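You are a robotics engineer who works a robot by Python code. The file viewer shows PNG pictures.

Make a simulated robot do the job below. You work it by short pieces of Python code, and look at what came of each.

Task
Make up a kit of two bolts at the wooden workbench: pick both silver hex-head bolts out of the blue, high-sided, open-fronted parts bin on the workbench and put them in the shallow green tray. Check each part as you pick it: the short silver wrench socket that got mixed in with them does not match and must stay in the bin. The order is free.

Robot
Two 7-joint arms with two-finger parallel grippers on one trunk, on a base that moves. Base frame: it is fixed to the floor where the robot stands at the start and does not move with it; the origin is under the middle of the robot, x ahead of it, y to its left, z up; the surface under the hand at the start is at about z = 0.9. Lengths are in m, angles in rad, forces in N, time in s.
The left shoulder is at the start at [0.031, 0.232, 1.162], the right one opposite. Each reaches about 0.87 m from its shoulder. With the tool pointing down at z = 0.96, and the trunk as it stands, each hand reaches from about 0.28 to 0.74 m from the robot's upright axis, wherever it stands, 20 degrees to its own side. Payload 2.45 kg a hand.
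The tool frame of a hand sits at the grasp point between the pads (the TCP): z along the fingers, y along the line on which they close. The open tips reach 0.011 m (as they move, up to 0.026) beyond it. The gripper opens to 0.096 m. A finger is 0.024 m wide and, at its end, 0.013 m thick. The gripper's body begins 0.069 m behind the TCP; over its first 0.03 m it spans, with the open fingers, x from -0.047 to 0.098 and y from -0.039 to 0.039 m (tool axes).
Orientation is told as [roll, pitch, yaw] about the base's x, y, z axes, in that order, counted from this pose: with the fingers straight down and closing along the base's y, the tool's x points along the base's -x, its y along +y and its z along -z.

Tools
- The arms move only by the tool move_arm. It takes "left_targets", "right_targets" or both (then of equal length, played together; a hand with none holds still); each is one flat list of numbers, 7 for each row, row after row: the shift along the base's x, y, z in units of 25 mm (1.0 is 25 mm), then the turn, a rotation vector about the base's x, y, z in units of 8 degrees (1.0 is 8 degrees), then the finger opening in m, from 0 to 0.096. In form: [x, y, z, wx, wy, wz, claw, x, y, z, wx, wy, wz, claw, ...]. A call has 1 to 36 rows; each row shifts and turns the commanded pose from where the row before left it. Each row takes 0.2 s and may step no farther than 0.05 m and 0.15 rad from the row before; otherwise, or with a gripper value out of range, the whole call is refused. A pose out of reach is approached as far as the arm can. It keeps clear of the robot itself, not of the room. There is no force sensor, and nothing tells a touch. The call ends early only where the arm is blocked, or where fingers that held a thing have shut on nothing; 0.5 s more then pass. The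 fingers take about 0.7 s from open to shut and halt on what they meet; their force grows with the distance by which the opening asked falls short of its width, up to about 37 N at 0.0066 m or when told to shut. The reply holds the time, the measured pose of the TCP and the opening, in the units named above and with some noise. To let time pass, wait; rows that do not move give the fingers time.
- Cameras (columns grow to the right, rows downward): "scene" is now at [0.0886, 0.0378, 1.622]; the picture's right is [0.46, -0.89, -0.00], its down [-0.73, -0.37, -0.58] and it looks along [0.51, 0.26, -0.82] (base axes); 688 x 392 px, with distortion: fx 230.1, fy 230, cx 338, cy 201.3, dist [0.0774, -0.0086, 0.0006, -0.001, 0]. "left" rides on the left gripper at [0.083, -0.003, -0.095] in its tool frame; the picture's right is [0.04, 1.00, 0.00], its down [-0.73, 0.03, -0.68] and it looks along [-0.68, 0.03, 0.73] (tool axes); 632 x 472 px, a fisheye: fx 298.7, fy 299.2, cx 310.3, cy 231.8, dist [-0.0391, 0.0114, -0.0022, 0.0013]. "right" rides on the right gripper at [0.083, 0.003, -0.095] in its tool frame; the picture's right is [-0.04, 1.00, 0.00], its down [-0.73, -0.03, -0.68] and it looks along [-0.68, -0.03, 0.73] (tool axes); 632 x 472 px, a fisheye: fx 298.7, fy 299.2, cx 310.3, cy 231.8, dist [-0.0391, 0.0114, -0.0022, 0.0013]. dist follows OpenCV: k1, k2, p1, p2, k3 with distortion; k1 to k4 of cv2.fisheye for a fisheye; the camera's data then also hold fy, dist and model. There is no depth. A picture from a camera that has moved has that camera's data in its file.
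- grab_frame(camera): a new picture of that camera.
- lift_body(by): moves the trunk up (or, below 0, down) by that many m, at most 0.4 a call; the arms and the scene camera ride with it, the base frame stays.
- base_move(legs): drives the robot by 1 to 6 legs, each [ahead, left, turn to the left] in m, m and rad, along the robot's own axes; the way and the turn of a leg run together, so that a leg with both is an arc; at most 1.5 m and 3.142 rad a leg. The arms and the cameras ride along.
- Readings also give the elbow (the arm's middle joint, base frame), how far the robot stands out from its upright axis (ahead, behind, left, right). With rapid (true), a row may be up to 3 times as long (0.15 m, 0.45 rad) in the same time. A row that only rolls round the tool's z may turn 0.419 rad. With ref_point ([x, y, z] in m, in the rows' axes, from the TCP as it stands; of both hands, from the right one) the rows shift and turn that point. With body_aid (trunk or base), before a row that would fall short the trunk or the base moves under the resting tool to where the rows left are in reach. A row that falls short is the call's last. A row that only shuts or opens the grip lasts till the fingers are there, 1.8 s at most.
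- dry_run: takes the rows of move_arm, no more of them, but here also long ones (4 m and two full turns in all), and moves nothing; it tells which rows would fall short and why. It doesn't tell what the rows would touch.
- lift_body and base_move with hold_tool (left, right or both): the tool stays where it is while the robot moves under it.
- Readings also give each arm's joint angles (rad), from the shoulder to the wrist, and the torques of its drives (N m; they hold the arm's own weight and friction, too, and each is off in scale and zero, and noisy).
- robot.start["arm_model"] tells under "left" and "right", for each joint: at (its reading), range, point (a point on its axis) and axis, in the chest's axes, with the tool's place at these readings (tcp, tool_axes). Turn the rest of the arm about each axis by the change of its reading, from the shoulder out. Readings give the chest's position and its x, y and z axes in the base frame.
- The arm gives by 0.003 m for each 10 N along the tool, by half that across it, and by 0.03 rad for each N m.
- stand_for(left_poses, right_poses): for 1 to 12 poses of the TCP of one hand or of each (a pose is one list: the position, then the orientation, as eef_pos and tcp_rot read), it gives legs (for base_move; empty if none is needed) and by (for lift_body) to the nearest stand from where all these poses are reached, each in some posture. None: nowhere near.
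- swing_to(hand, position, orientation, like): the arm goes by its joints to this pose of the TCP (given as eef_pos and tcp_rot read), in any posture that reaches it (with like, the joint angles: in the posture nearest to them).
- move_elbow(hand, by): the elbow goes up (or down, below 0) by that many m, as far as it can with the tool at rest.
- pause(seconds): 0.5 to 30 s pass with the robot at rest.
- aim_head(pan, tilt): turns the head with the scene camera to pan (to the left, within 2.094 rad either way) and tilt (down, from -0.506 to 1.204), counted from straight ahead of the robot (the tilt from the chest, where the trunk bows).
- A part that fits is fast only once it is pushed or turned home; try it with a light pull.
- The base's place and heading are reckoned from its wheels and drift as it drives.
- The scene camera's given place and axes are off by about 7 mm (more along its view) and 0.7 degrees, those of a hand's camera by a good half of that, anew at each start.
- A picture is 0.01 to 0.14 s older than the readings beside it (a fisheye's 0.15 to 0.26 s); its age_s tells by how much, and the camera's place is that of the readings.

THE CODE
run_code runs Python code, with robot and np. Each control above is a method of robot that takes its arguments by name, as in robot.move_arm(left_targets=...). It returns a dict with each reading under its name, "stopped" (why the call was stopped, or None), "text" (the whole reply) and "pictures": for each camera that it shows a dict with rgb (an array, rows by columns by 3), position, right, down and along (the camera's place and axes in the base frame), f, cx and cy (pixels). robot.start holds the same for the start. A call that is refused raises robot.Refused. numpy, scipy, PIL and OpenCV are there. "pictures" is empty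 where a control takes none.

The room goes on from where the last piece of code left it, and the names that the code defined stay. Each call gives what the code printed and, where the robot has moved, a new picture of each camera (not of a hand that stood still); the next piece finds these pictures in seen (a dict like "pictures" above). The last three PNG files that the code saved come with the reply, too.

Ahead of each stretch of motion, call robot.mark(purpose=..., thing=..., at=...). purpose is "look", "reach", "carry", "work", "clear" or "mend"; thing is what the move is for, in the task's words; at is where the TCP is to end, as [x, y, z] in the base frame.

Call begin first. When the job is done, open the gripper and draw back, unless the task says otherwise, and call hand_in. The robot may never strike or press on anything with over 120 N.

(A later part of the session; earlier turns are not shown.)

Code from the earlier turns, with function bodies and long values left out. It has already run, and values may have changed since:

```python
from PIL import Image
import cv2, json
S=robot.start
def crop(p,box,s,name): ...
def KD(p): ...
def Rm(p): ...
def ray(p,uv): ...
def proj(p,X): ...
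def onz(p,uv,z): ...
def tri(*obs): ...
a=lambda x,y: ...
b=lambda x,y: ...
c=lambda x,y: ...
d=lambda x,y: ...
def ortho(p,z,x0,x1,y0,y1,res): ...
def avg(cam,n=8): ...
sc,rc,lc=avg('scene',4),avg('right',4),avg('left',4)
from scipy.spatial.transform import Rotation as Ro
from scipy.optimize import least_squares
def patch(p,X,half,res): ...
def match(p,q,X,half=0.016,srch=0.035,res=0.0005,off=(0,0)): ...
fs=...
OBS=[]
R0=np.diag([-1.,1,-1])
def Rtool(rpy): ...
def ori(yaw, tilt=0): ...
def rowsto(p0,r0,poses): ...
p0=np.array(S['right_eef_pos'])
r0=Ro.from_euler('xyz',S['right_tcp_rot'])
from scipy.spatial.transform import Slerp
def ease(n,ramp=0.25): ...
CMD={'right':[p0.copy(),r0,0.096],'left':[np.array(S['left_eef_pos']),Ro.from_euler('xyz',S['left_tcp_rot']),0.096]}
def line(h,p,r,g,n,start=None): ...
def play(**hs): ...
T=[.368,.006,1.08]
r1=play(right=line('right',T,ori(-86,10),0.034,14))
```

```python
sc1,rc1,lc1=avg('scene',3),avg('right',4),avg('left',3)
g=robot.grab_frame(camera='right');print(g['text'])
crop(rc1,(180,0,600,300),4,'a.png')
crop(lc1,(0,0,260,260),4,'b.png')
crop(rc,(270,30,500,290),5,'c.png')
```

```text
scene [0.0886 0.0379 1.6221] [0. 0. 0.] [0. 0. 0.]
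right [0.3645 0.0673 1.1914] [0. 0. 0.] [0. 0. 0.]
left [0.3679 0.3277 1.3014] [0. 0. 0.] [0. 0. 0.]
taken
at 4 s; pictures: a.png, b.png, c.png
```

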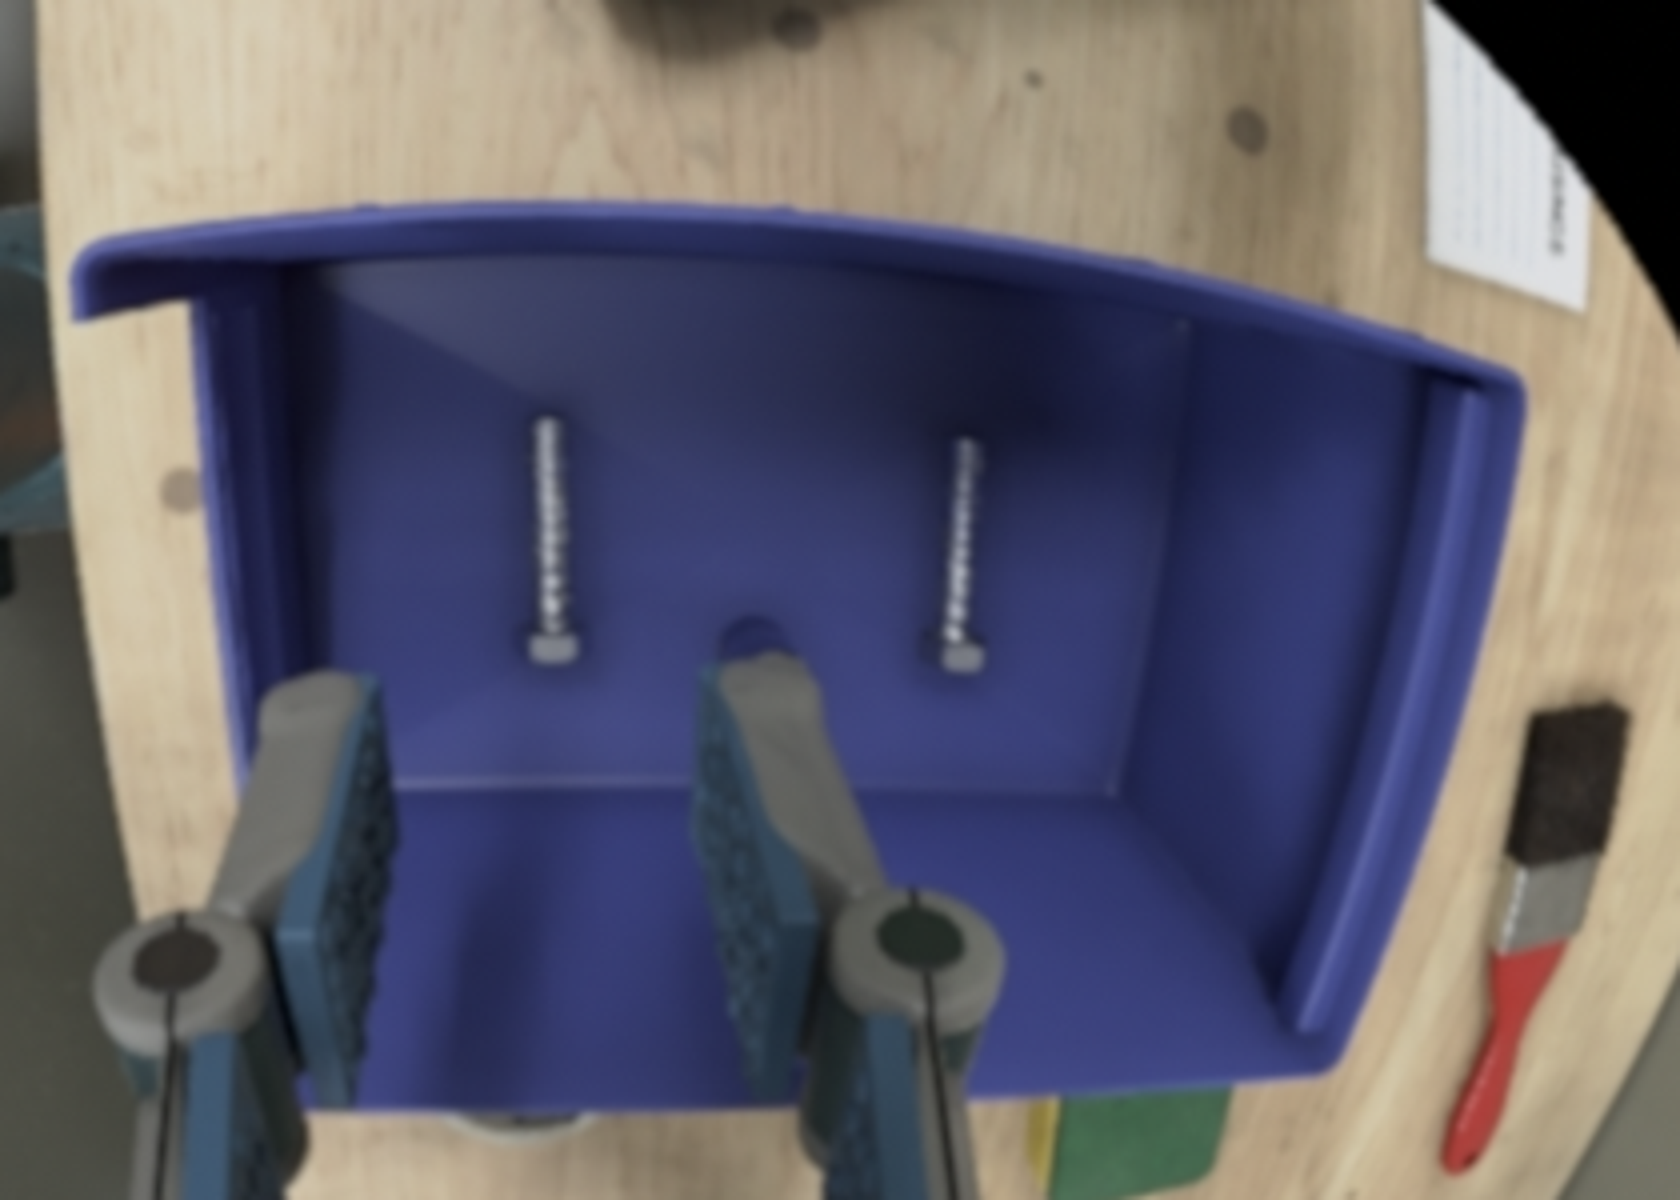

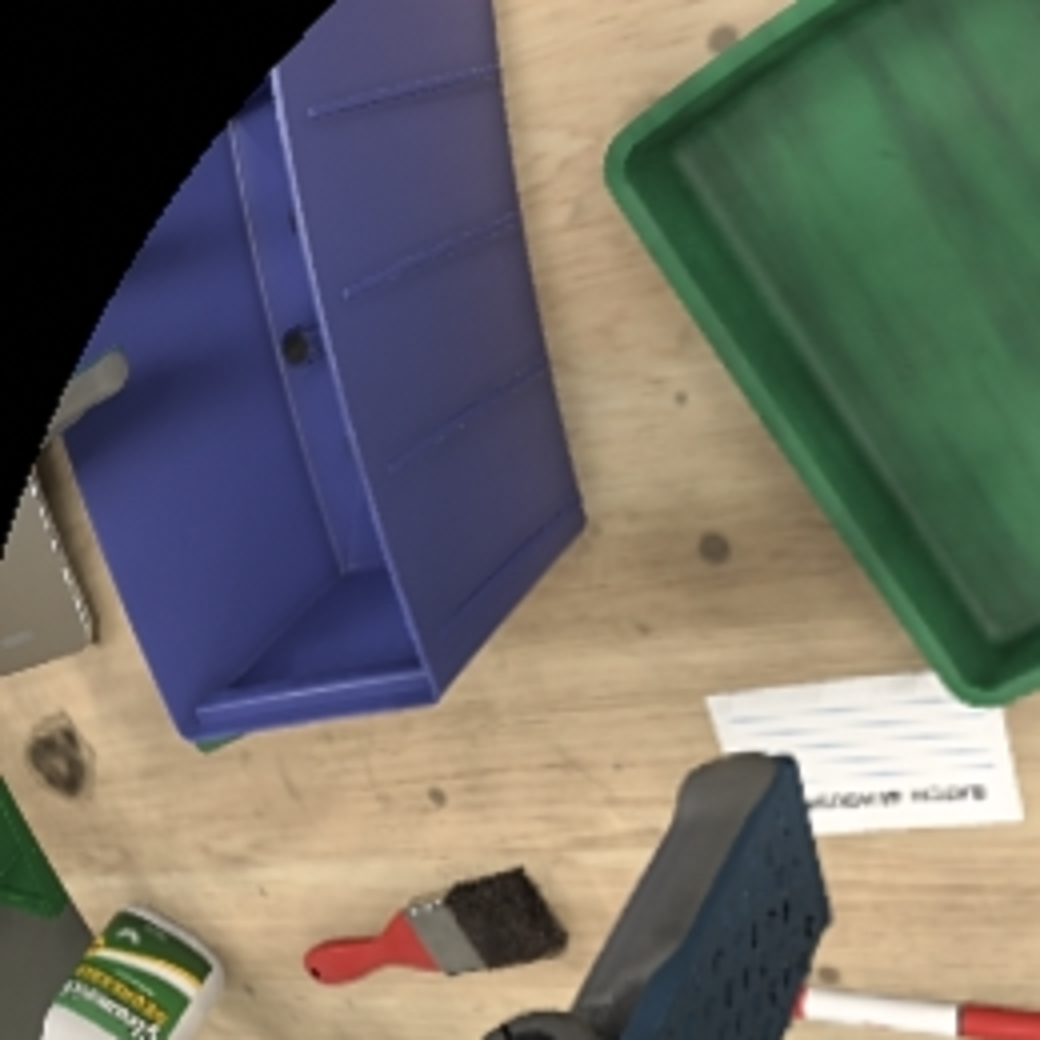

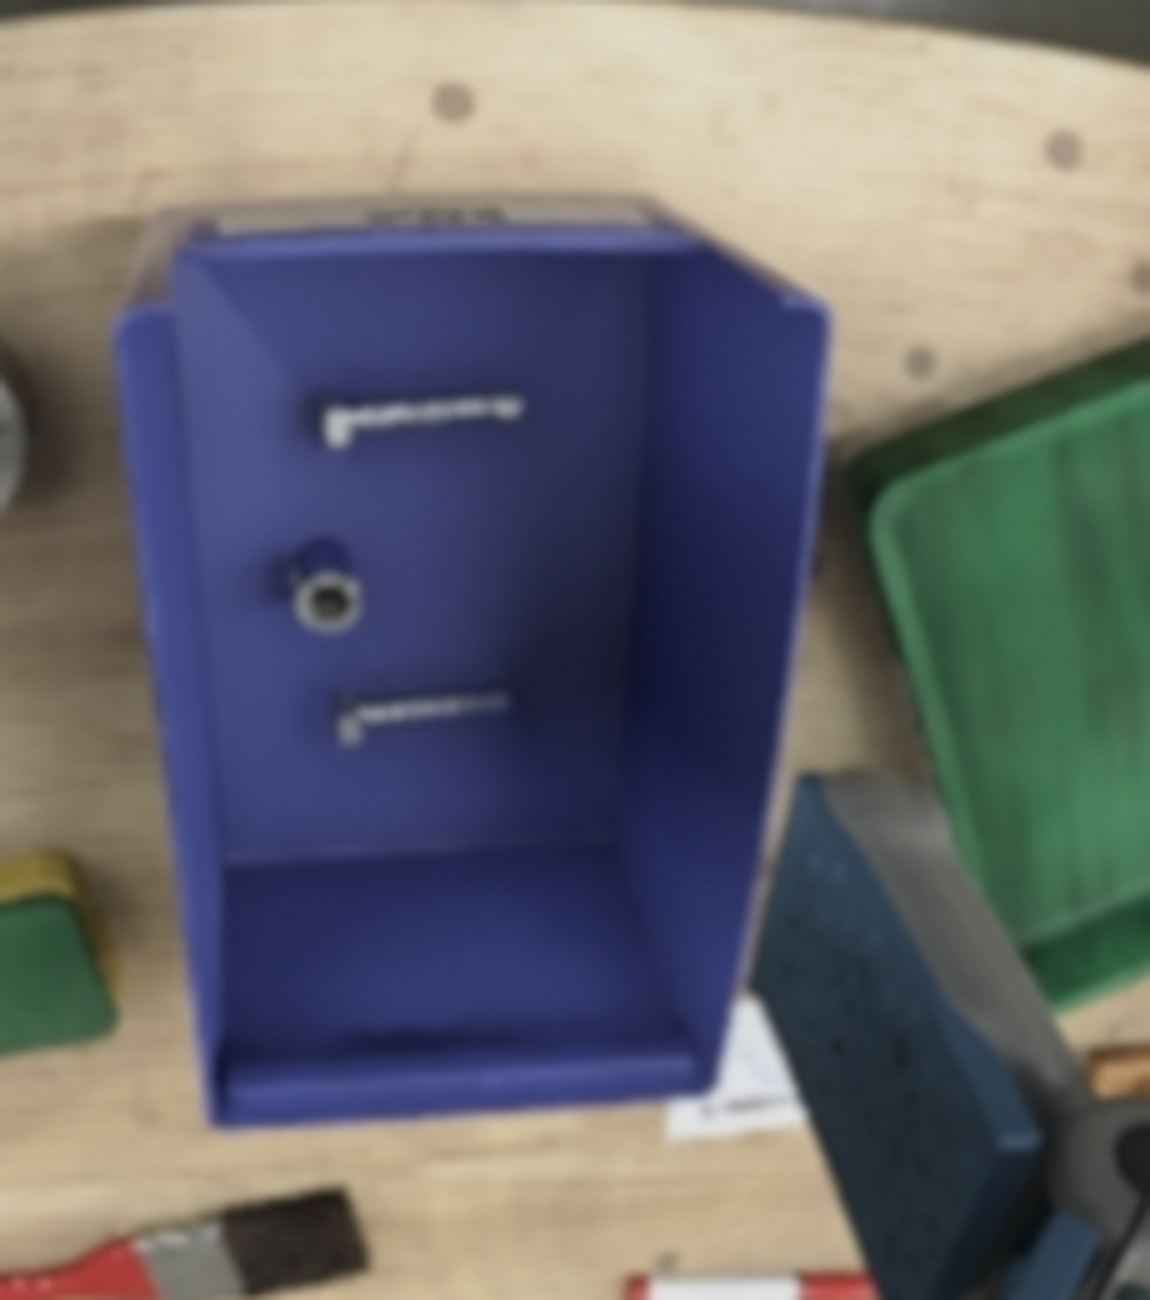

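```python
def cr(x0,y0,s): return lambda x,y:(x0+(x+.5)/s-.5,y0+(y+.5)/s-.5)
e=cr(180,0,4); f=cr(0,0,4); h=cr(270,30,5); a7=cr(400,170,7)
V={'s':(sc,'s'),'l':(lc,'l'),'r0':(rc,'r'),'r1':(rc1,'r')}
PT={
'T_knotA':{'s':a(580,286),'l':f(714,548),'r1':e(1247,131)},
'T_knot3':{'s':a(945,259),'l':f(436,796)},
'T_knot2':{'s':a(400,543),'l':f(724,40),'r0':h(920,362)},
'T_knot':{'s':a(617,808),'r0':h(453,102),'r1':e(182,490)},
'T_knot4':{'s':a(263,639),'r0':h(1063,149)},
'T_knot5':{'s':a(235,545),'r0':h(1145,277)},
'T_knot6':{'s':a(500,455),'r1':e(797,27)},
'T_dot':{'l':f(681,398),'r1':e(1033,78)},
'T_dot2':{'l':f(829,974),'r0':h(667,1262),'s':a(692,30)},
'T_pap1':{'s':a(647,213),'l':f(706,696),'r1':e(1428,259)},
'T_pap2':{'s':a(678,125),'r0':h(668,1139),'r1':e(1585,313)},
'T_pap3':{'s':a(493,76),'l':f(1023,820)},
'T_big':{'s':a7(1060,668),'l':f(57,756)},
'brush_end':{'l':f(306,966),'r0':d(447,366),'r1':e(1455,1173)},
'brush_c':{'l':f(521,869),'r0':d(716,294),'r1':e(1535,710)},
'backL':{'s':a(695,218),'l':f(436,701),'r0':h(714,1090),'r1':e(1523,380)},
'backR':{'s':a(990,315),'l':f(190,742),'r0':h(212,1128),'r1':e(1335,1072)},
'floorBR':{'l':f(345,572),'r0':h(224,864),'r1':e(1115,795)},
'floorBL':{'r0':h(617,843),'r1':e(1190,318)},
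'frontL':{'s':a(545,605),'r0':h(827,305),'r1':e(80,250)},
'b1head':{'s':a(755,658),'r0':h(338,422),'r1':e(554,647)},
'b1tip':{'s':a(645,620),'r0':h(523,406),'r1':e(548,416)},
'b2head':{'r0':h(350,719),'r1':e(962,656)},
'b2tip':{'s':a(701,456),'r0':h(509,703),'r1':e(968,437)},
'sock':{'s':a(795,560),'r0':h(328,600),'l':f(295,347)},
}
def adj(p,m,n=None):
    q=dict(p);R=Rm(p);q['position']=p['position']+R@m[:3];R=R@Ro.from_rotvec(m[3:]).as_matrix()
    if n is not None: q['position']=q['position']+n[:3];R=Ro.from_rotvec(n[3:]).as_matrix()@R
    q['right'],q['down'],q['along']=R.T;return q
def BA():
    names=list(PT);vs=list(V);X0=np.array([tri(*[(V[v][0],uv) for v,uv in PT[n].items()])[0] for n in names])
    def unpack(x):
        M=dict(zip('slr',x[:18].reshape(3,6)));N=x[18:18+6*len(vs)].reshape(-1,6)
        return M,N,{v:adj(V[v][0],M[V[v][1]],N[i]) for i,v in enumerate(vs)},x[18+6*len(vs):-1].reshape(-1,3),x[-1]
    def res(x):
        M,N,C,X,zt=unpack(x);r=[M['s']/[.005,.005,.008,.008,.008,.008],M['l']/[.003,.003,.004,.005,.005,.005],M['r']/[.003,.003,.004,.005,.005,.005],(N/[.001,.001,.001,.002,.002,.002]).ravel()]
        for n,P in zip(names,X):
            for v,uv in PT[n].items(): r.append((proj(C[v],P)[0]-uv)/(0.4 if n[0]=='T' and n!='T_big' else 0.9))
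            if n[0]=='T': r.append([(P[2]-zt)/.0005])
        return np.concatenate(r)
    s=least_squares(res,np.r_[np.zeros(18+6*len(vs)),X0.ravel(),.9],loss='soft_l1',x_scale=.001)
    M,N,C,X,zt=unpack(s.x);sd=np.sqrt(np.diag(np.linalg.inv(s.jac.T@s.jac)))
    print('cost',s.cost,'zt',zt,sd[-1]);print(M);print(N)
    for n,P in zip(names,X): print(n,P,{v:round(float(np.linalg.norm(proj(C[v],P)[0]-uv)),1) for v,uv in PT[n].items()})
    return M,C,dict(zip(names,X)),zt
M,C,XP,zt=BA()
```

```text
cost 15.244999840867125 zt 0.9049698104739573 0.004171261625621692
{'s': array([-0.0048, -0.0014,  0.0023,  0.0091, -0.0091,  0.0049]), 'l': array([-0.0015, -0.001 , -0.0023, -0.0026,  0.0012, -0.0003]), 'r': array([-0.0016,  0.0011,  0.0032,  0.0061, -0.001 ,  0.0018])}
[[-0.      0.0002  0.      0.0006 -0.0001  0.    ]
 [-0.0002 -0.0002  0.      0.0001 -0.0004  0.0002]
 [ 0.0002 -0.0001  0.0005 -0.      0.0003  0.0004]
 [-0.0001  0.0001 -0.0005  0.0004  0.     -0.0007]]
T_knotA [0.5432 0.1295 0.9049] {'s': 0.1, 'l': 0.2, 'r1': 0.2}
T_knot3 [ 0.6615 -0.0591  0.905 ] {'s': 0.1, 'l': 0.1}
T_knot2 [0.3484 0.1559 0.9049] {'s': 0.1, 'l': 0.0, 'r0': 0.1}
T_knot [0.2792 0.0074 0.905 ] {'s': 0.0, 'r0': 0.2, 'r1': 0.1}
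T_knot4 [0.2711 0.1963 0.9049] {'s': 0.1, 'r0': 0.1}
T_knot5 [0.3075 0.2347 0.905 ] {'s': 0.0, 'r0': 0.0}
T_knot6 [0.4213 0.1277 0.9049] {'s': 0.5, 'r1': 0.1}
T_dot [0.4802 0.1262 0.905 ] {'l': 0.1, 'r1': 0.1}
T_dot2 [0.7731 0.1377 0.9049] {'l': 0.3, 'r0': 0.4, 's': 0.2}
T_pap1 [0.6115 0.1125 0.9051] {'s': 0.3, 'l': 0.3, 'r1': 0.3}
T_pap2 [0.6876 0.1199 0.905 ] {'s': 0.4, 'r0': 0.4, 'r1': 0.1}
T_pap3 [0.6743 0.2449 0.9049] {'s': 0.3, 'l': 0.1}
T_big [ 0.6205 -0.3973  0.905 ] {'s': 0.9, 'l': 0.9}
brush_end [ 0.78   -0.2249  0.9139] {'l': 0.2, 'r0': 0.1, 'r1': 0.2}
brush_c [ 0.7047 -0.0172  0.9088] {'l': 0.5, 'r0': 0.9, 'r1': 1.1}
backL [0.5304 0.0782 1.0295] {'s': 0.3, 'l': 0.6, 'r0': 0.5, 'r1': 0.2}
backR [ 0.5408 -0.0687  1.0271] {'s': 0.3, 'l': 0.7, 'r0': 0.6, 'r1': 0.7}
floorBR [ 0.5336 -0.0635  0.9089] {'l': 0.3, 'r0': 0.3, 'r1': 0.1}
floorBL [0.526  0.0726 0.9128] {'r0': 0.2, 'r1': 0.1}
frontL [0.3023 0.0682 1.029 ] {'s': 1.9, 'r0': 0.5, 'r1': 0.1}
b1head [ 0.3709 -0.027   0.9233] {'s': 0.6, 'r0': 0.6, 'r1': 0.4}
b1tip [0.3677 0.0269 0.9159] {'s': 0.9, 'r0': 0.3, 'r1': 0.2}
b2head [ 0.4712 -0.0227  0.9223] {'r0': 1.1, 'r1': 0.5}
b2tip [0.4692 0.0303 0.9113] {'s': 0.7, 'r0': 0.9, 'r1': 0.3}
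sock [ 0.4209 -0.0302  0.9363] {'s': 0.1, 'r0': 0.2, 'l': 0.2}
at 4 s; pictures: none, as the robot has not moved
```

```python
def tool(r,hn='right'): return np.array(r[hn+'_eef_pos']),Rtool(r[hn+'_tcp_rot'])
def ony(p,r,uv,y):
    t,R=tool(r);o,dd=ray(p,uv);o=R.T@(o-t);dd=R.T@dd;return o+dd*(y-o[1])/dd[1]
def onx(p,r,uv,x):
    t,R=tool(r);o,dd=ray(p,uv);o=R.T@(o-t);dd=R.T@dd;return o+dd*(x-o[0])/dd[0]
for nm,(c0,c1) in {'raw':(rc,rc1),'adj':(C['r0'],C['r1'])}.items():
    print(nm,[tool(r)[1].T@(cc['position']-tool(r)[0]) for cc,r in((c0,S),(c1,r1))])
    for uv,y,x in [((303,66),-1,1),((342,187),-1,-1),((993,46),1,1),((962,166),1,-1)]: print(ony(c0,S,d(*uv),y*.048),onx(c0,S,d(*uv),x*.012))
    for uv,y,x in [((380,677),-1,1),((398,820),-1,-1),((700,668),1,1),((692,815),1,-1)]: print(ony(c1,r1,e(*uv),y*.0176),onx(c1,r1,e(*uv),x*.012))
crop(rc,(160,175,240,320),8,'a.png');crop(rc,(405,170,485,315),8,'b.png')
Image.fromarray(np.hstack([np.array(Image.open('a.png')),np.array(Image.open('b.png'))])).save('a.png')
crop(rc1,(230,150,400,290),8,'b.png')
```

```text
raw [array([ 0.0827,  0.003 , -0.0969]), array([ 0.0803,  0.0036, -0.0955])]
[ 0.0133 -0.048   0.0064] [ 0.012  -0.049   0.0084]
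[-0.011  -0.048   0.0065] [-0.012  -0.0486  0.0076]
[ 0.0203  0.048  -0.0045] [0.012  0.054  0.0078]
[-0.0011  0.048  -0.004 ] [-0.012   0.0538  0.0081]
[ 0.0032 -0.0176  0.0364] [ 0.012  -0.0152  0.0213]
[-0.02   -0.0176  0.0363] [-0.012  -0.0159  0.0258]
[ 0.0256  0.0176 -0.0022] [0.012  0.0211 0.0211]
[ 0.0089  0.0176 -0.0023] [-0.012   0.0217  0.025 ]
adj [array([ 0.0796,  0.0012, -0.0958]), array([ 0.0775,  0.0019, -0.0933])]
[ 0.0135 -0.048   0.0042] [ 0.012  -0.0491  0.0065]
[-0.0098 -0.048   0.0043] [-0.012  -0.0492  0.0068]
[0.0152 0.048  0.0009] [0.012  0.0503 0.0056]
[-0.0073  0.048   0.0017] [-0.012   0.0506  0.007 ]
[ 0.008  -0.0176  0.0273] [ 0.012  -0.0165  0.0204]
[-0.0128 -0.0176  0.027 ] [-0.012  -0.0174  0.0259]
[0.0161 0.0176 0.0128] [0.012  0.0187 0.0199]
[-0.0031  0.0176  0.0131] [-0.012   0.0193  0.0249]
at 4 s; pictures: a.png, b.png
```

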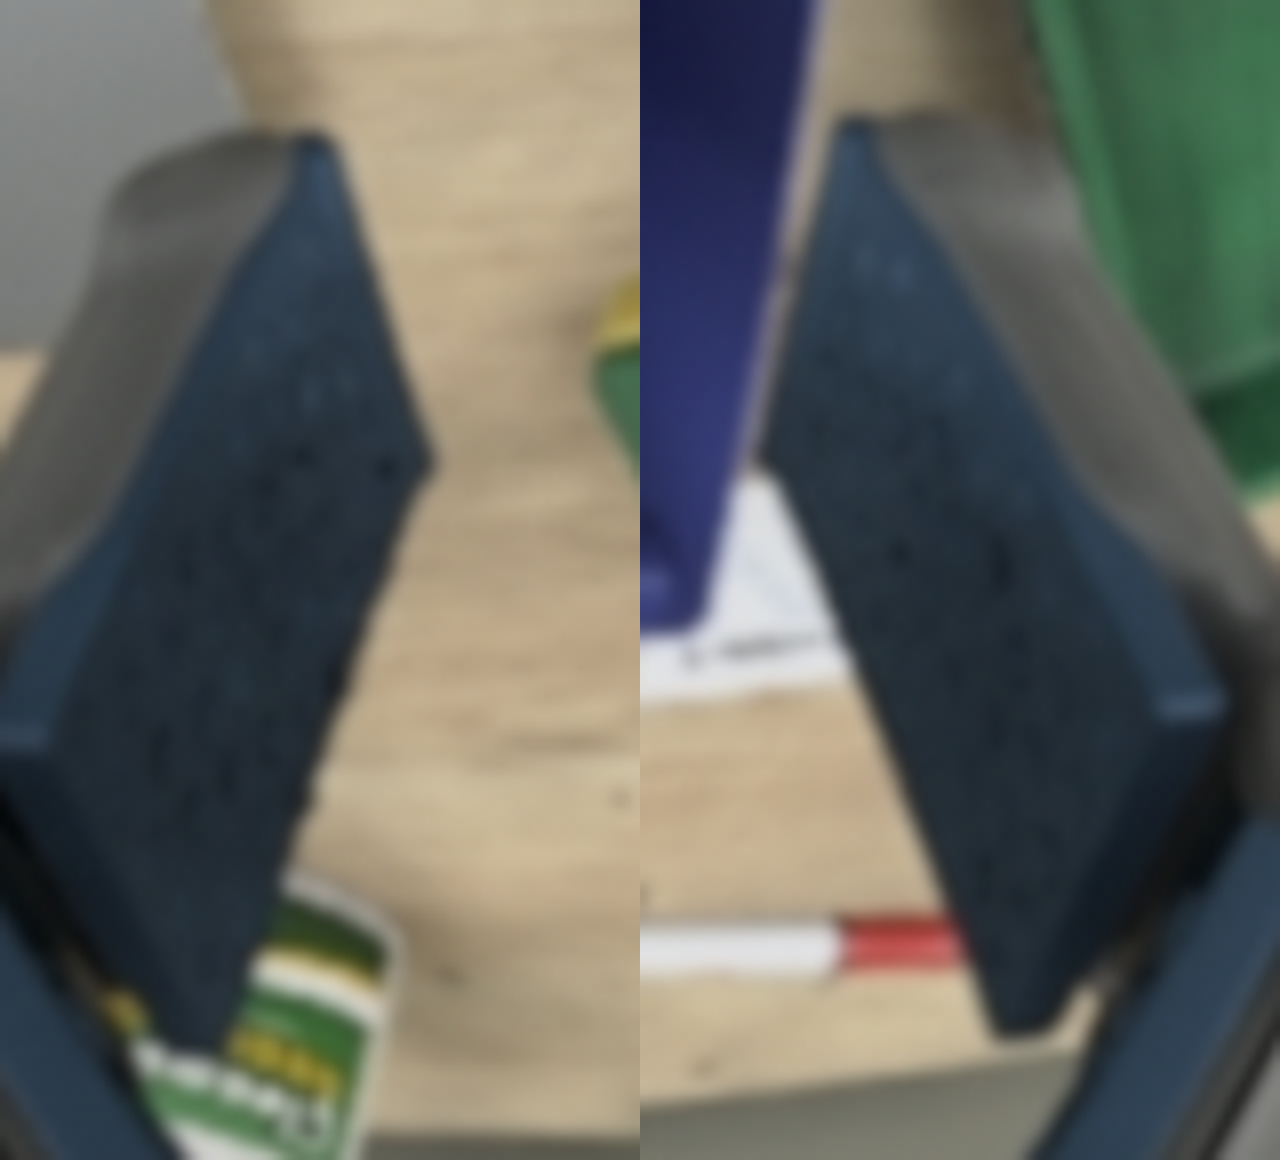

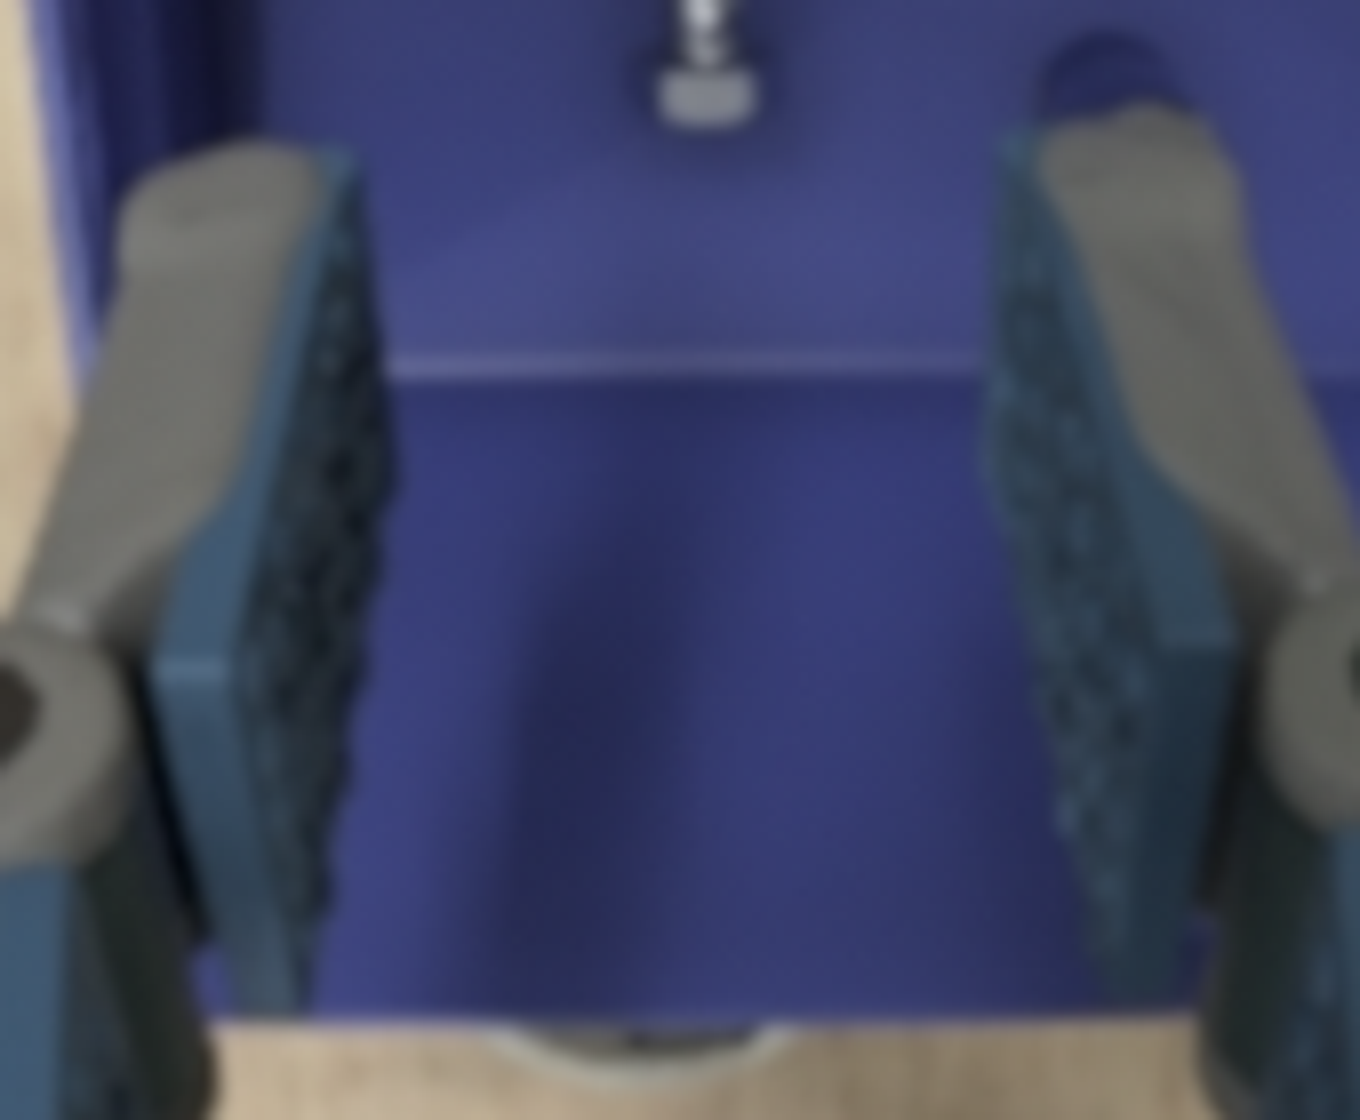

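```python
print({k:v['position'] for k,v in r1['pictures'].items()})
k11=cr(255,80,11); fa=cr(160,175,8); fb=lambda x,y:cr(405,170,8)(x-640,y); fc=cr(230,150,8)
# (view, reading, pixel, sx, sy, gap, tip)
FING=[('r0',S,fa(335,138),1,-1,.0963,0),('r0',S,fa(438,462),-1,-1,.0963,0),('r0',S,fb(838,122),1,1,.0963,0),('r0',S,fb(757,452),-1,1,.0963,0),
('r1',r1,fc(360,150),1,-1,.0352,1),('r1',r1,fc(398,470),-1,-1,.0352,1),('r1',r1,fc(1000,134),1,1,.0352,1),('r1',r1,fc(982,460),-1,1,.0352,1)]
def fres(x):
    r=[]
    Rn=tool(S)[1].T@Rm(rc)@Ro.from_rotvec(x[3:6]).as_matrix(); q=dict(rc);q['position']=x[:3];q['right'],q['down'],q['along']=Rn.T
    for v,rd,uv,sx,sy,g,ti in FING:
        r+=list((proj(q,[sx*x[6],sy*(g/2+x[7]),[.011,x[8]][ti]])[0]-uv)/.5)
    return np.r_[r,(x[3:6]-M['r'][3:])/.003,x[7]/.001]
s=least_squares(fres,[.083,.003,-.095,0,0,0,.011,0,.025],x_scale=.001);print(s.x,s.cost,np.sqrt(np.diag(np.linalg.inv(s.jac.T@s.jac))))
FX=s.x
def intool(p,r,hn):
    t,R=tool(r,hn);q=dict(p);q['position']=R.T@(p['position']-t);q['right'],q['down'],q['along']=(R.T@Rm(p)).T;return q
sR,sL,sR1=intool(C['s'],S,'right'),intool(C['s'],S,'left'),intool(C['s'],r1,'right')
sL['position']=sL['position']+[0,.006,0]
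for n,u,v in [('backTL',(465,818),(178,590)),('backTR',(607,910),(278,620)),('backBR',(543,1025),(250,733)),('backBL',(395,945),(145,708)),('led',(510,585),(430,517)),('bracket top',(575,565),(385,425)),('bracket low',(505,820),(270,590))]:
    print(n,tri((sR,a7(*u)),(sL,k11(*v))))
o,dd=ray(sL,k11(305,755));print('front low',o+dd*(-.012-o[1])/dd[1])
crop(sc1,(360,180,480,310),9,'a.png')
```

```text
{}
[ 0.0785  0.0007 -0.0896  0.0061 -0.0005 -0.0009  0.0116  0.0004  0.0266] 2.775635073456768 [0.0005 0.0004 0.0006 0.003  0.0029 0.0018 0.0001 0.0002 0.0003]
backTL (array([ 0.086 ,  0.0129, -0.1237]), [0.0009, 0.0009])
backTR (array([ 0.088 , -0.0086, -0.1242]), [0.0014, 0.0014])
backBR (array([ 0.1027, -0.0082, -0.1092]), [0.0021, 0.0021])
backBL (array([ 0.1027,  0.0138, -0.1079]), [0.0005, 0.0005])
led (array([ 0.0253,  0.0046, -0.1012]), [0.0003, 0.0003])
bracket top (array([ 0.0333,  0.0041, -0.1268]), [0.0002, 0.0002])
bracket low (array([ 0.0767,  0.0038, -0.1174]), [0.0024, 0.0024])
front low [ 0.0924 -0.012  -0.0997]
at 4 s; pictures: a.png
```

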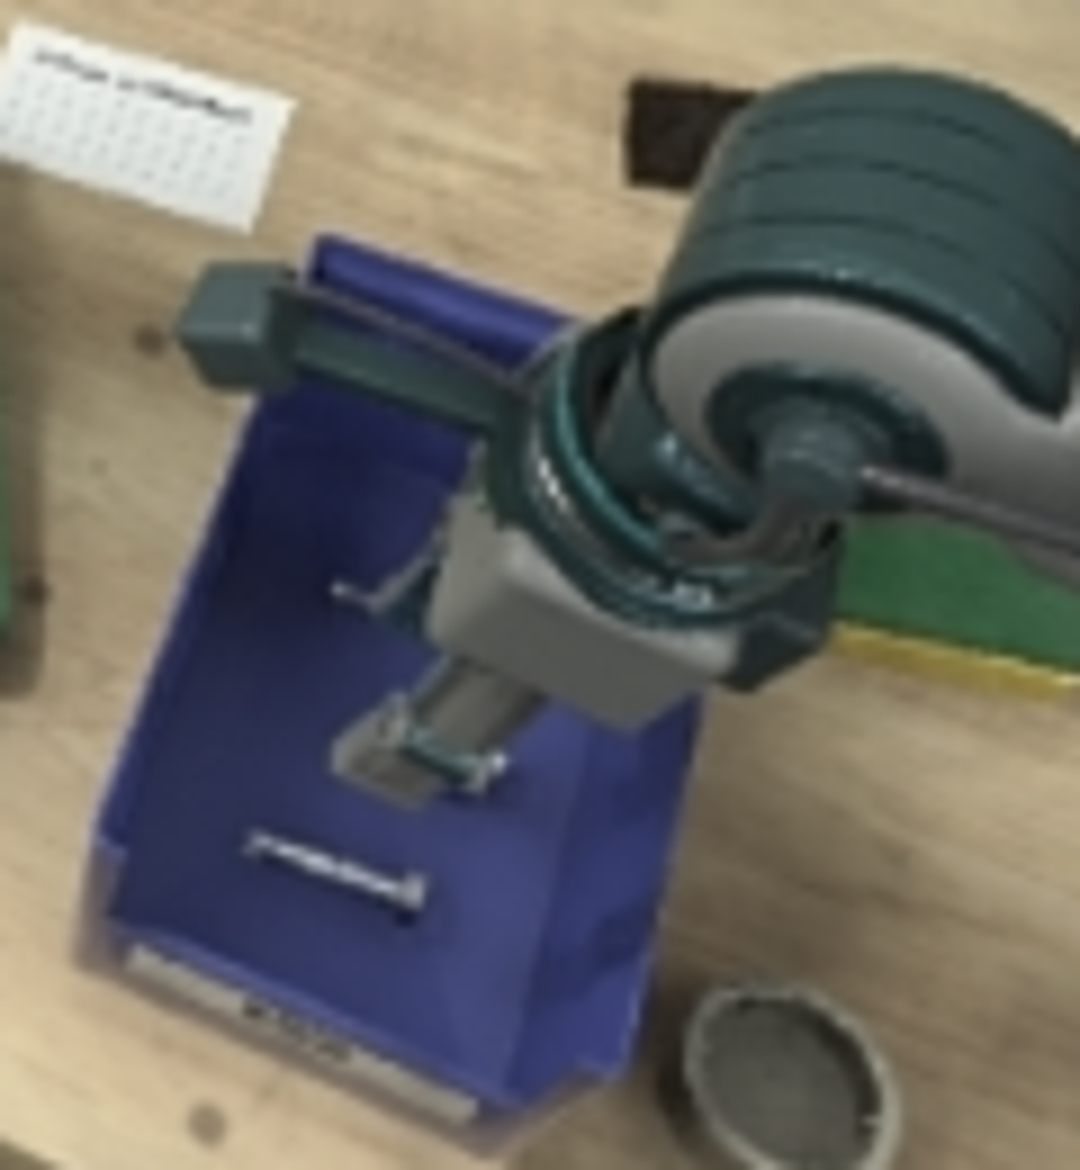

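```python
RC_T=tool(S)[1].T@Rm(rc)
def ctool(p):
    R=Rm(p)@RC_T.T; return p['position']-R@np.array([.083,.003,-.095]),R
t,R=ctool(rc1);print(t,np.degrees(Ro.from_matrix(R@R0).as_euler('xyz')))
off=t-CMD['right'][0];print(off)
T=np.array([.369,.008,.955])
robot.mark(purpose='reach',thing='front silver hex-head bolt in the blue bin',at=[.369,.008,.935])
r2=play(right=line('right',T-off*[1,1,.5],ori(-86.5,3),0.034,9))
rc2,lc2,sc2=avg('right',3),avg('left',2),avg('scene',2)
t,R=ctool(rc2);print(t,np.degrees(Ro.from_matrix(R@R0).as_euler('xyz')),t-CMD['right'][0])
crop(rc2,(180,80,560,320),4,'a.png');crop(lc2,(0,0,200,200),4,'b.png')
```

```text
[0.3661 0.0015 1.0838] [ -0.1172   9.726  -85.824 ]
[-0.0019 -0.0045  0.0038]
None
t: 6.3
left_eef_pos: [0.45, 0.3307, 1.2047]
left_tcp_rot: [-0.001, 0.001, 0.002]
left_finger_gap: 0.096
left_joint angles: [2.131, 0.976, -1.515, 1.641, -1.229, 2.014, -2.388]
left_joint torques: [15.05, -4.58, 6.73, -1.12, -0.03, 0.03, -0.04]
left_elbow: [0.2218, 0.4983, 1.2702]
right_eef_pos: [0.3693, 0.0111, 0.955]
right_tcp_rot: [0.001, 0.055, -1.513]
right_finger_gap: 0.0352
right_joint angles: [1.95, 0.3, -1.895, 2.012, -1.379, 1.185, 0.002]
right_joint torques: [17.81, 0.7, 8.29, -2.14, 0.04, -0.11, 0.05]
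right_elbow: [0.3503, -0.306, 1.2592]
right joints allow a turn about the tool's z of: [3.84, -2.967]
trunk travel left (down, up): [-0.33, 0.236]
robot x, y, heading: [0.0035, 0.0015, 0.0]
stands out: [0.505, 0.276, 0.572, 0.37]
chest position: [0.0162, 0.0033, 1.1624]
chest axes: [[0.9984, -0.0001, -0.0569], [0.0, 1.0, -0.0019], [0.0569, 0.0019, 0.9984]]
head pan, tilt: [0.473, 0.951]
right [0.3687 0.0871 1.0555] [0. 0. 0.] [0. 0. 0.]
left [0.3681 0.3277 1.3013] [0. 0. 0.] [0. 0. 0.]
scene [0.089  0.0384 1.622 ] [0. 0. 0.] [0. 0. 0.]
[0.3702 0.0092 0.9562] [ -0.0476   3.0544 -86.6439] [-0.0007 -0.0033  0.0031]
at 6 s; pictures: scene, right, a.png, b.png
```

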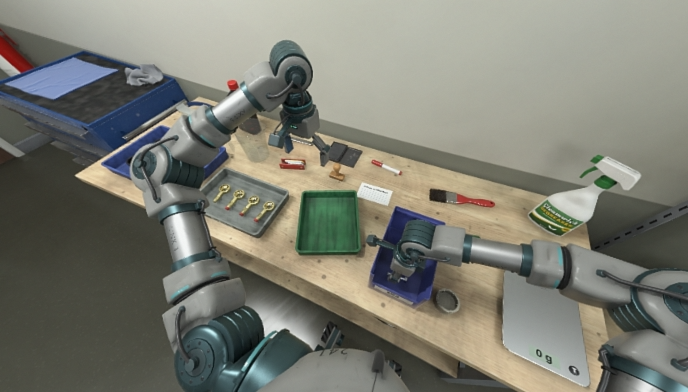

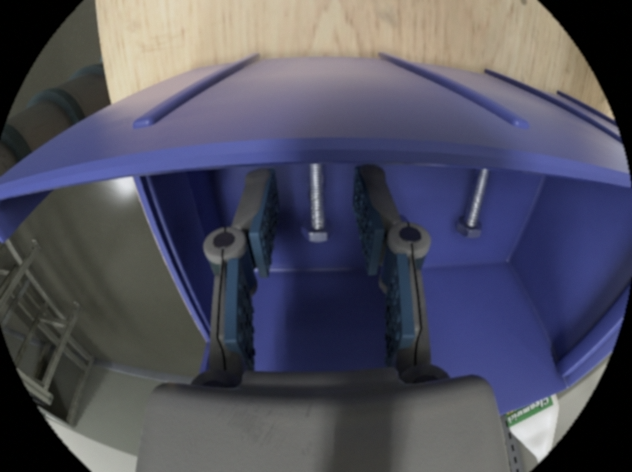

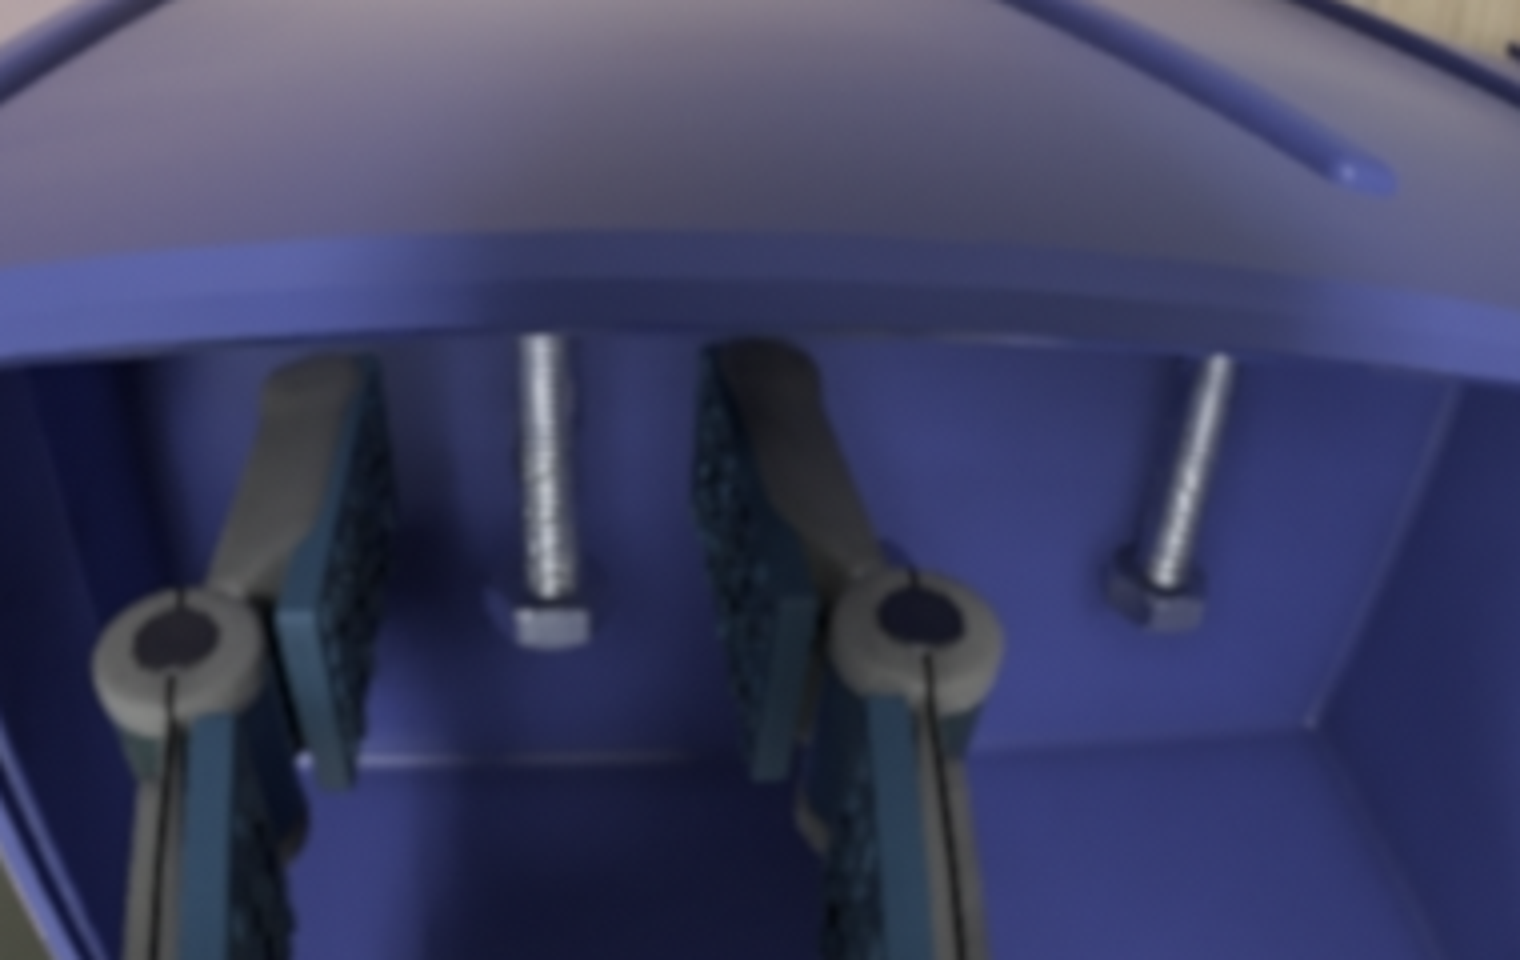

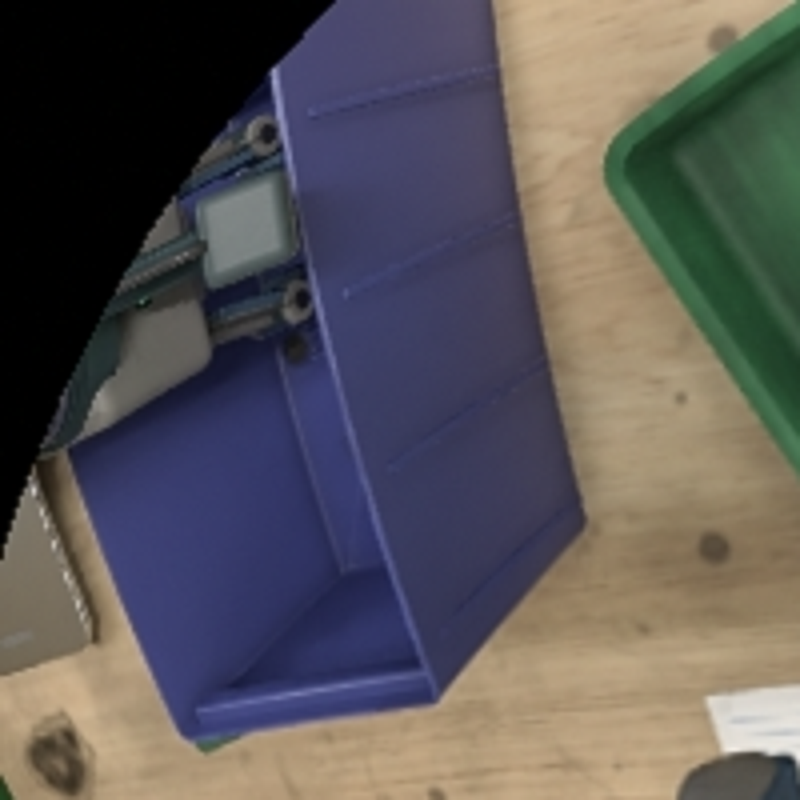

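```python
e2=cr(180,80,4)
V['r2']=(rc2,'r')
PT['b1head']={'r0':h(338,425),'r1':e(554,648),'r2':e2(553,627)}
PT['b2head']={'r1':e(962,658),'r2':e2(1175,612)}
PT['floorBR']['r2']=e2(1310,727)
PT['rib1']={'l':f(310,112),'r2':(138,124)}
PT['rib2']={'l':f(345,294),'r2':e2(1375,183)}
PT['rib1b']={'l':f(502,67),'r2':(257,54.5)}
PT['rib2b']={'l':f(520,214),'r2':(381,54)}
import inspect
mr=RC_T.T@(np.array([.0785,.0007,-.0905])-[.083,.003,-.095]);print(mr)
def BA():
    names=list(PT);vs=list(V);X0=np.array([tri(*[(V[v][0],uv) for v,uv in PT[n].items()])[0] for n in names])
    def unpack(x):
        M=dict(zip('slr',x[:18].reshape(3,6)));N=x[18:18+6*len(vs)].reshape(-1,6)
        return M,N,{v:adj(V[v][0],M[V[v][1]],N[i]) for i,v in enumerate(vs)},x[18+6*len(vs):-1].reshape(-1,3),x[-1]
    def res(x):
        M,N,C,X,zt=unpack(x);r=[M['s']/[.005,.005,.01,.008,.008,.008],M['l']/[.003,.003,.005,.005,.005,.005],(M['r']-np.r_[mr,0,0,0])/[.001,.001,.001,.005,.005,.005],(N/[.001,.001,.001,.002,.002,.002]).ravel()]
        for n,P in zip(names,X):
            for v,uv in PT[n].items(): r.append((proj(C[v],P)[0]-uv)/(0.4 if (n[0]=='T' and n!='T_big') or 'head' in n else 0.9))
            if n[0]=='T': r.append([(P[2]-zt)/.0005])
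        return np.concatenate(r)
    s=least_squares(res,np.r_[np.zeros(18+6*len(vs)),X0.ravel(),.9],loss='soft_l1',x_scale=.001)
    M,N,C,X,zt=unpack(s.x);sd=np.sqrt(np.diag(np.linalg.inv(s.jac.T@s.jac)))
    print('cost',s.cost,'zt',zt,sd[-1]);print(M);print(N)
    for n,P in zip(names,X):
        if n[0]!='T':print(n,P,{v:round(float(np.linalg.norm(proj(C[v],P)[0]-uv)),1) for v,uv in PT[n].items()})
    return M,C,dict(zip(names,X)),zt
M,C,XP,zt=BA()
print('head flat',[onz(C['r2'],e2(x,627),XP['b1head'][2]) for x in(517,589)])
print('shank',[onz(C['r2'],e2(x,y),XP['b1head'][2]-.008) for y in(350,560) for x in(518,575)])
o,dd=ray(C['r2'],e2(550,232));print(o,dd,[o+dd*(z-o[2])/dd[2] for z in(1.026,1.028,1.03)])
o,dd=ray(C['r2'],e2(550,332));print([o+dd*(z-o[2])/dd[2] for z in(1.026,1.028,1.03)], onz(C['r2'],(320,57),zt))
```

```text
[-0.0021  0.0003  0.0064]
cost 16.830561192608428 zt 0.900744654459478 0.002308469762319
{'s': array([-0.0039, -0.0009,  0.0036,  0.0084, -0.0098,  0.0053]), 'l': array([-0.0011, -0.002 ,  0.0009, -0.0023,  0.0011,  0.    ]), 'r': array([-0.0023,  0.0002,  0.0062,  0.0074, -0.0001,  0.0016])}
[[-0.      0.0001 -0.      0.0006 -0.0001 -0.    ]
 [-0.0001 -0.0001 -0.0002  0.0001 -0.0003  0.0001]
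 [-0.     -0.0003  0.0005 -0.0001  0.0002 -0.    ]
 [ 0.0011  0.0004 -0.0009  0.0005 -0.0005 -0.0011]
 [-0.0007 -0.      0.0004 -0.      0.0003  0.0007]]
brush_end [ 0.7819 -0.2257  0.9098] {'l': 0.2, 'r0': 0.2, 'r1': 0.2}
brush_c [ 0.7066 -0.0176  0.9047] {'l': 0.5, 'r0': 0.9, 'r1': 1.0}
backL [0.5321 0.0779 1.0254] {'s': 0.3, 'l': 0.6, 'r0': 0.4, 'r1': 0.2}
backR [ 0.5423 -0.0695  1.0232] {'s': 0.3, 'l': 0.9, 'r0': 0.6, 'r1': 0.7}
floorBR [ 0.5339 -0.0642  0.9061] {'l': 0.8, 'r0': 0.4, 'r1': 0.5, 'r2': 0.8}
floorBL [0.5275 0.0724 0.9086] {'r0': 0.2, 'r1': 0.1}
frontL [0.3031 0.0677 1.0258] {'s': 1.9, 'r0': 0.4, 'r1': 0.1}
b1head [ 0.372  -0.0272  0.9207] {'r0': 0.2, 'r1': 0.2, 'r2': 0.1}
b1tip [0.3686 0.0265 0.912 ] {'s': 0.9, 'r0': 0.3, 'r1': 0.1}
b2head [ 0.4724 -0.0234  0.9198] {'r1': 0.1, 'r2': 0.0}
b2tip [0.4704 0.0299 0.9071] {'s': 0.7, 'r0': 1.0, 'r1': 0.3}
sock [ 0.4222 -0.0308  0.932 ] {'s': 0.0, 'r0': 0.2, 'l': 0.2}
rib1 [0.3408 0.0719 1.0137] {'l': 0.5, 'r2': 0.0}
rib2 [0.3987 0.0742 1.0141] {'l': 0.2, 'r2': 0.0}
rib1b [0.3408 0.071  0.9066] {'l': 0.7, 'r2': 0.2}
rib2b [0.3985 0.0733 0.9091] {'l': 0.4, 'r2': 0.1}
head flat [array([ 0.3668, -0.0273,  0.9207]), array([ 0.3771, -0.0271,  0.9207])]
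shank [array([0.3663, 0.0127, 0.9127]), array([0.3737, 0.0128, 0.9127]), array([ 0.3668, -0.0213,  0.9127]), array([ 0.3751, -0.0212,  0.9127])]
[0.3657 0.0829 1.0513] [ 0.0285 -0.3605 -0.9323] [array([0.3665, 0.0731, 1.026 ]), array([0.3665, 0.0739, 1.028 ]), array([0.3664, 0.0746, 1.03  ])]
[array([0.3666, 0.0706, 1.026 ]), array([0.3665, 0.0715, 1.028 ]), array([0.3665, 0.0725, 1.03  ])] [0.3706 0.0688 0.9007]
at 6 s; pictures: none, as the robot has not moved
```

```python
robot.mark(purpose='reach',thing='front silver hex-head bolt in the blue bin',at=[.370,.011,.931])
G1=CMD['right'][0]+[.0004,0,-.0243]
ps=line('right',G1,CMD['right'][1],0.034,4); ps+=[(G1,CMD['right'][1],0.034),(G1,CMD['right'][1],0.0)]
r3=play(right=ps)
rc3,lc3=avg('right',2),avg('left',2)
t,R=ctool(rc3);print(t,t-CMD['right'][0])
print('rim',[tri((C['s'],s),(C['l'],l),(C['r0'],r)) for s,l,r in [(a(135,125),c(1126,370),(551,198)),(a(482,490),c(453,118),(443,128))]],tri((C['s'],a(460,125)),(C['l'],c(735,530))),tri((C['s'],a(95,490)),(C['r0'],(547,91))))
print('floor',[onz(C['l'],c(*u),.904) for u in[(503,115),(745,482),(1095,330)]])
crop(lc3,(0,0,200,200),4,'b.png')
```

```text
None
t: 8.2
left_eef_pos: [0.45, 0.3308, 1.2046]
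left_tcp_rot: [-0.001, 0.001, 0.002]
left_finger_gap: 0.096
left_joint angles: [2.131, 0.976, -1.515, 1.641, -1.229, 2.014, -2.388]
left_joint torques: [14.98, -4.16, 6.81, -1.01, -0.04, -0.03, -0.1]
left_elbow: [0.2218, 0.4983, 1.2702]
right_eef_pos: [0.371, 0.0103, 0.9315]
right_tcp_rot: [-0.002, 0.054, -1.509]
right_finger_gap: 0.0099
right_joint angles: [1.908, 0.288, -1.927, 2.004, -1.429, 1.159, 0.01]
right_joint torques: [18.43, 0.93, 7.72, -1.32, 0.09, -0.12, 0.06]
right_elbow: [0.3566, -0.3036, 1.2469]
right joints allow a turn about the tool's z of: [3.665, -2.967]
trunk travel left (down, up): [-0.33, 0.236]
robot x, y, heading: [0.0035, 0.0015, 0.0]
stands out: [0.505, 0.276, 0.572, 0.367]
chest position: [0.0162, 0.0034, 1.1624]
chest axes: [[0.9984, -0.0001, -0.0569], [0.0, 1.0, -0.002], [0.0569, 0.002, 0.9984]]
head pan, tilt: [0.473, 0.951]
right [0.3686 0.0873 1.0323] [0. 0. 0.] [0. 0. 0.]
left [0.3681 0.3278 1.3013] [0. 0. 0.] [0. 0. 0.]
[0.3703 0.0094 0.933 ] [-0.001  -0.0031  0.0042]
rim [(array([0.5017, 0.4151, 0.943 ]), [0.0017, 0.0019, 0.0031]), (array([0.3821, 0.126 , 0.9361]), [0.0013, 0.0008, 0.0014])] (array([0.6024, 0.2383, 0.9305]), [0.0014, 0.0014]) (array([0.2883, 0.3024, 0.947 ]), [0.001, 0.001])
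floor [array([0.3878, 0.135 , 0.904 ]), array([0.5884, 0.24  , 0.904 ]), array([0.4994, 0.4064, 0.904 ])]
at 8 s; pictures: scene, right, b.png
```

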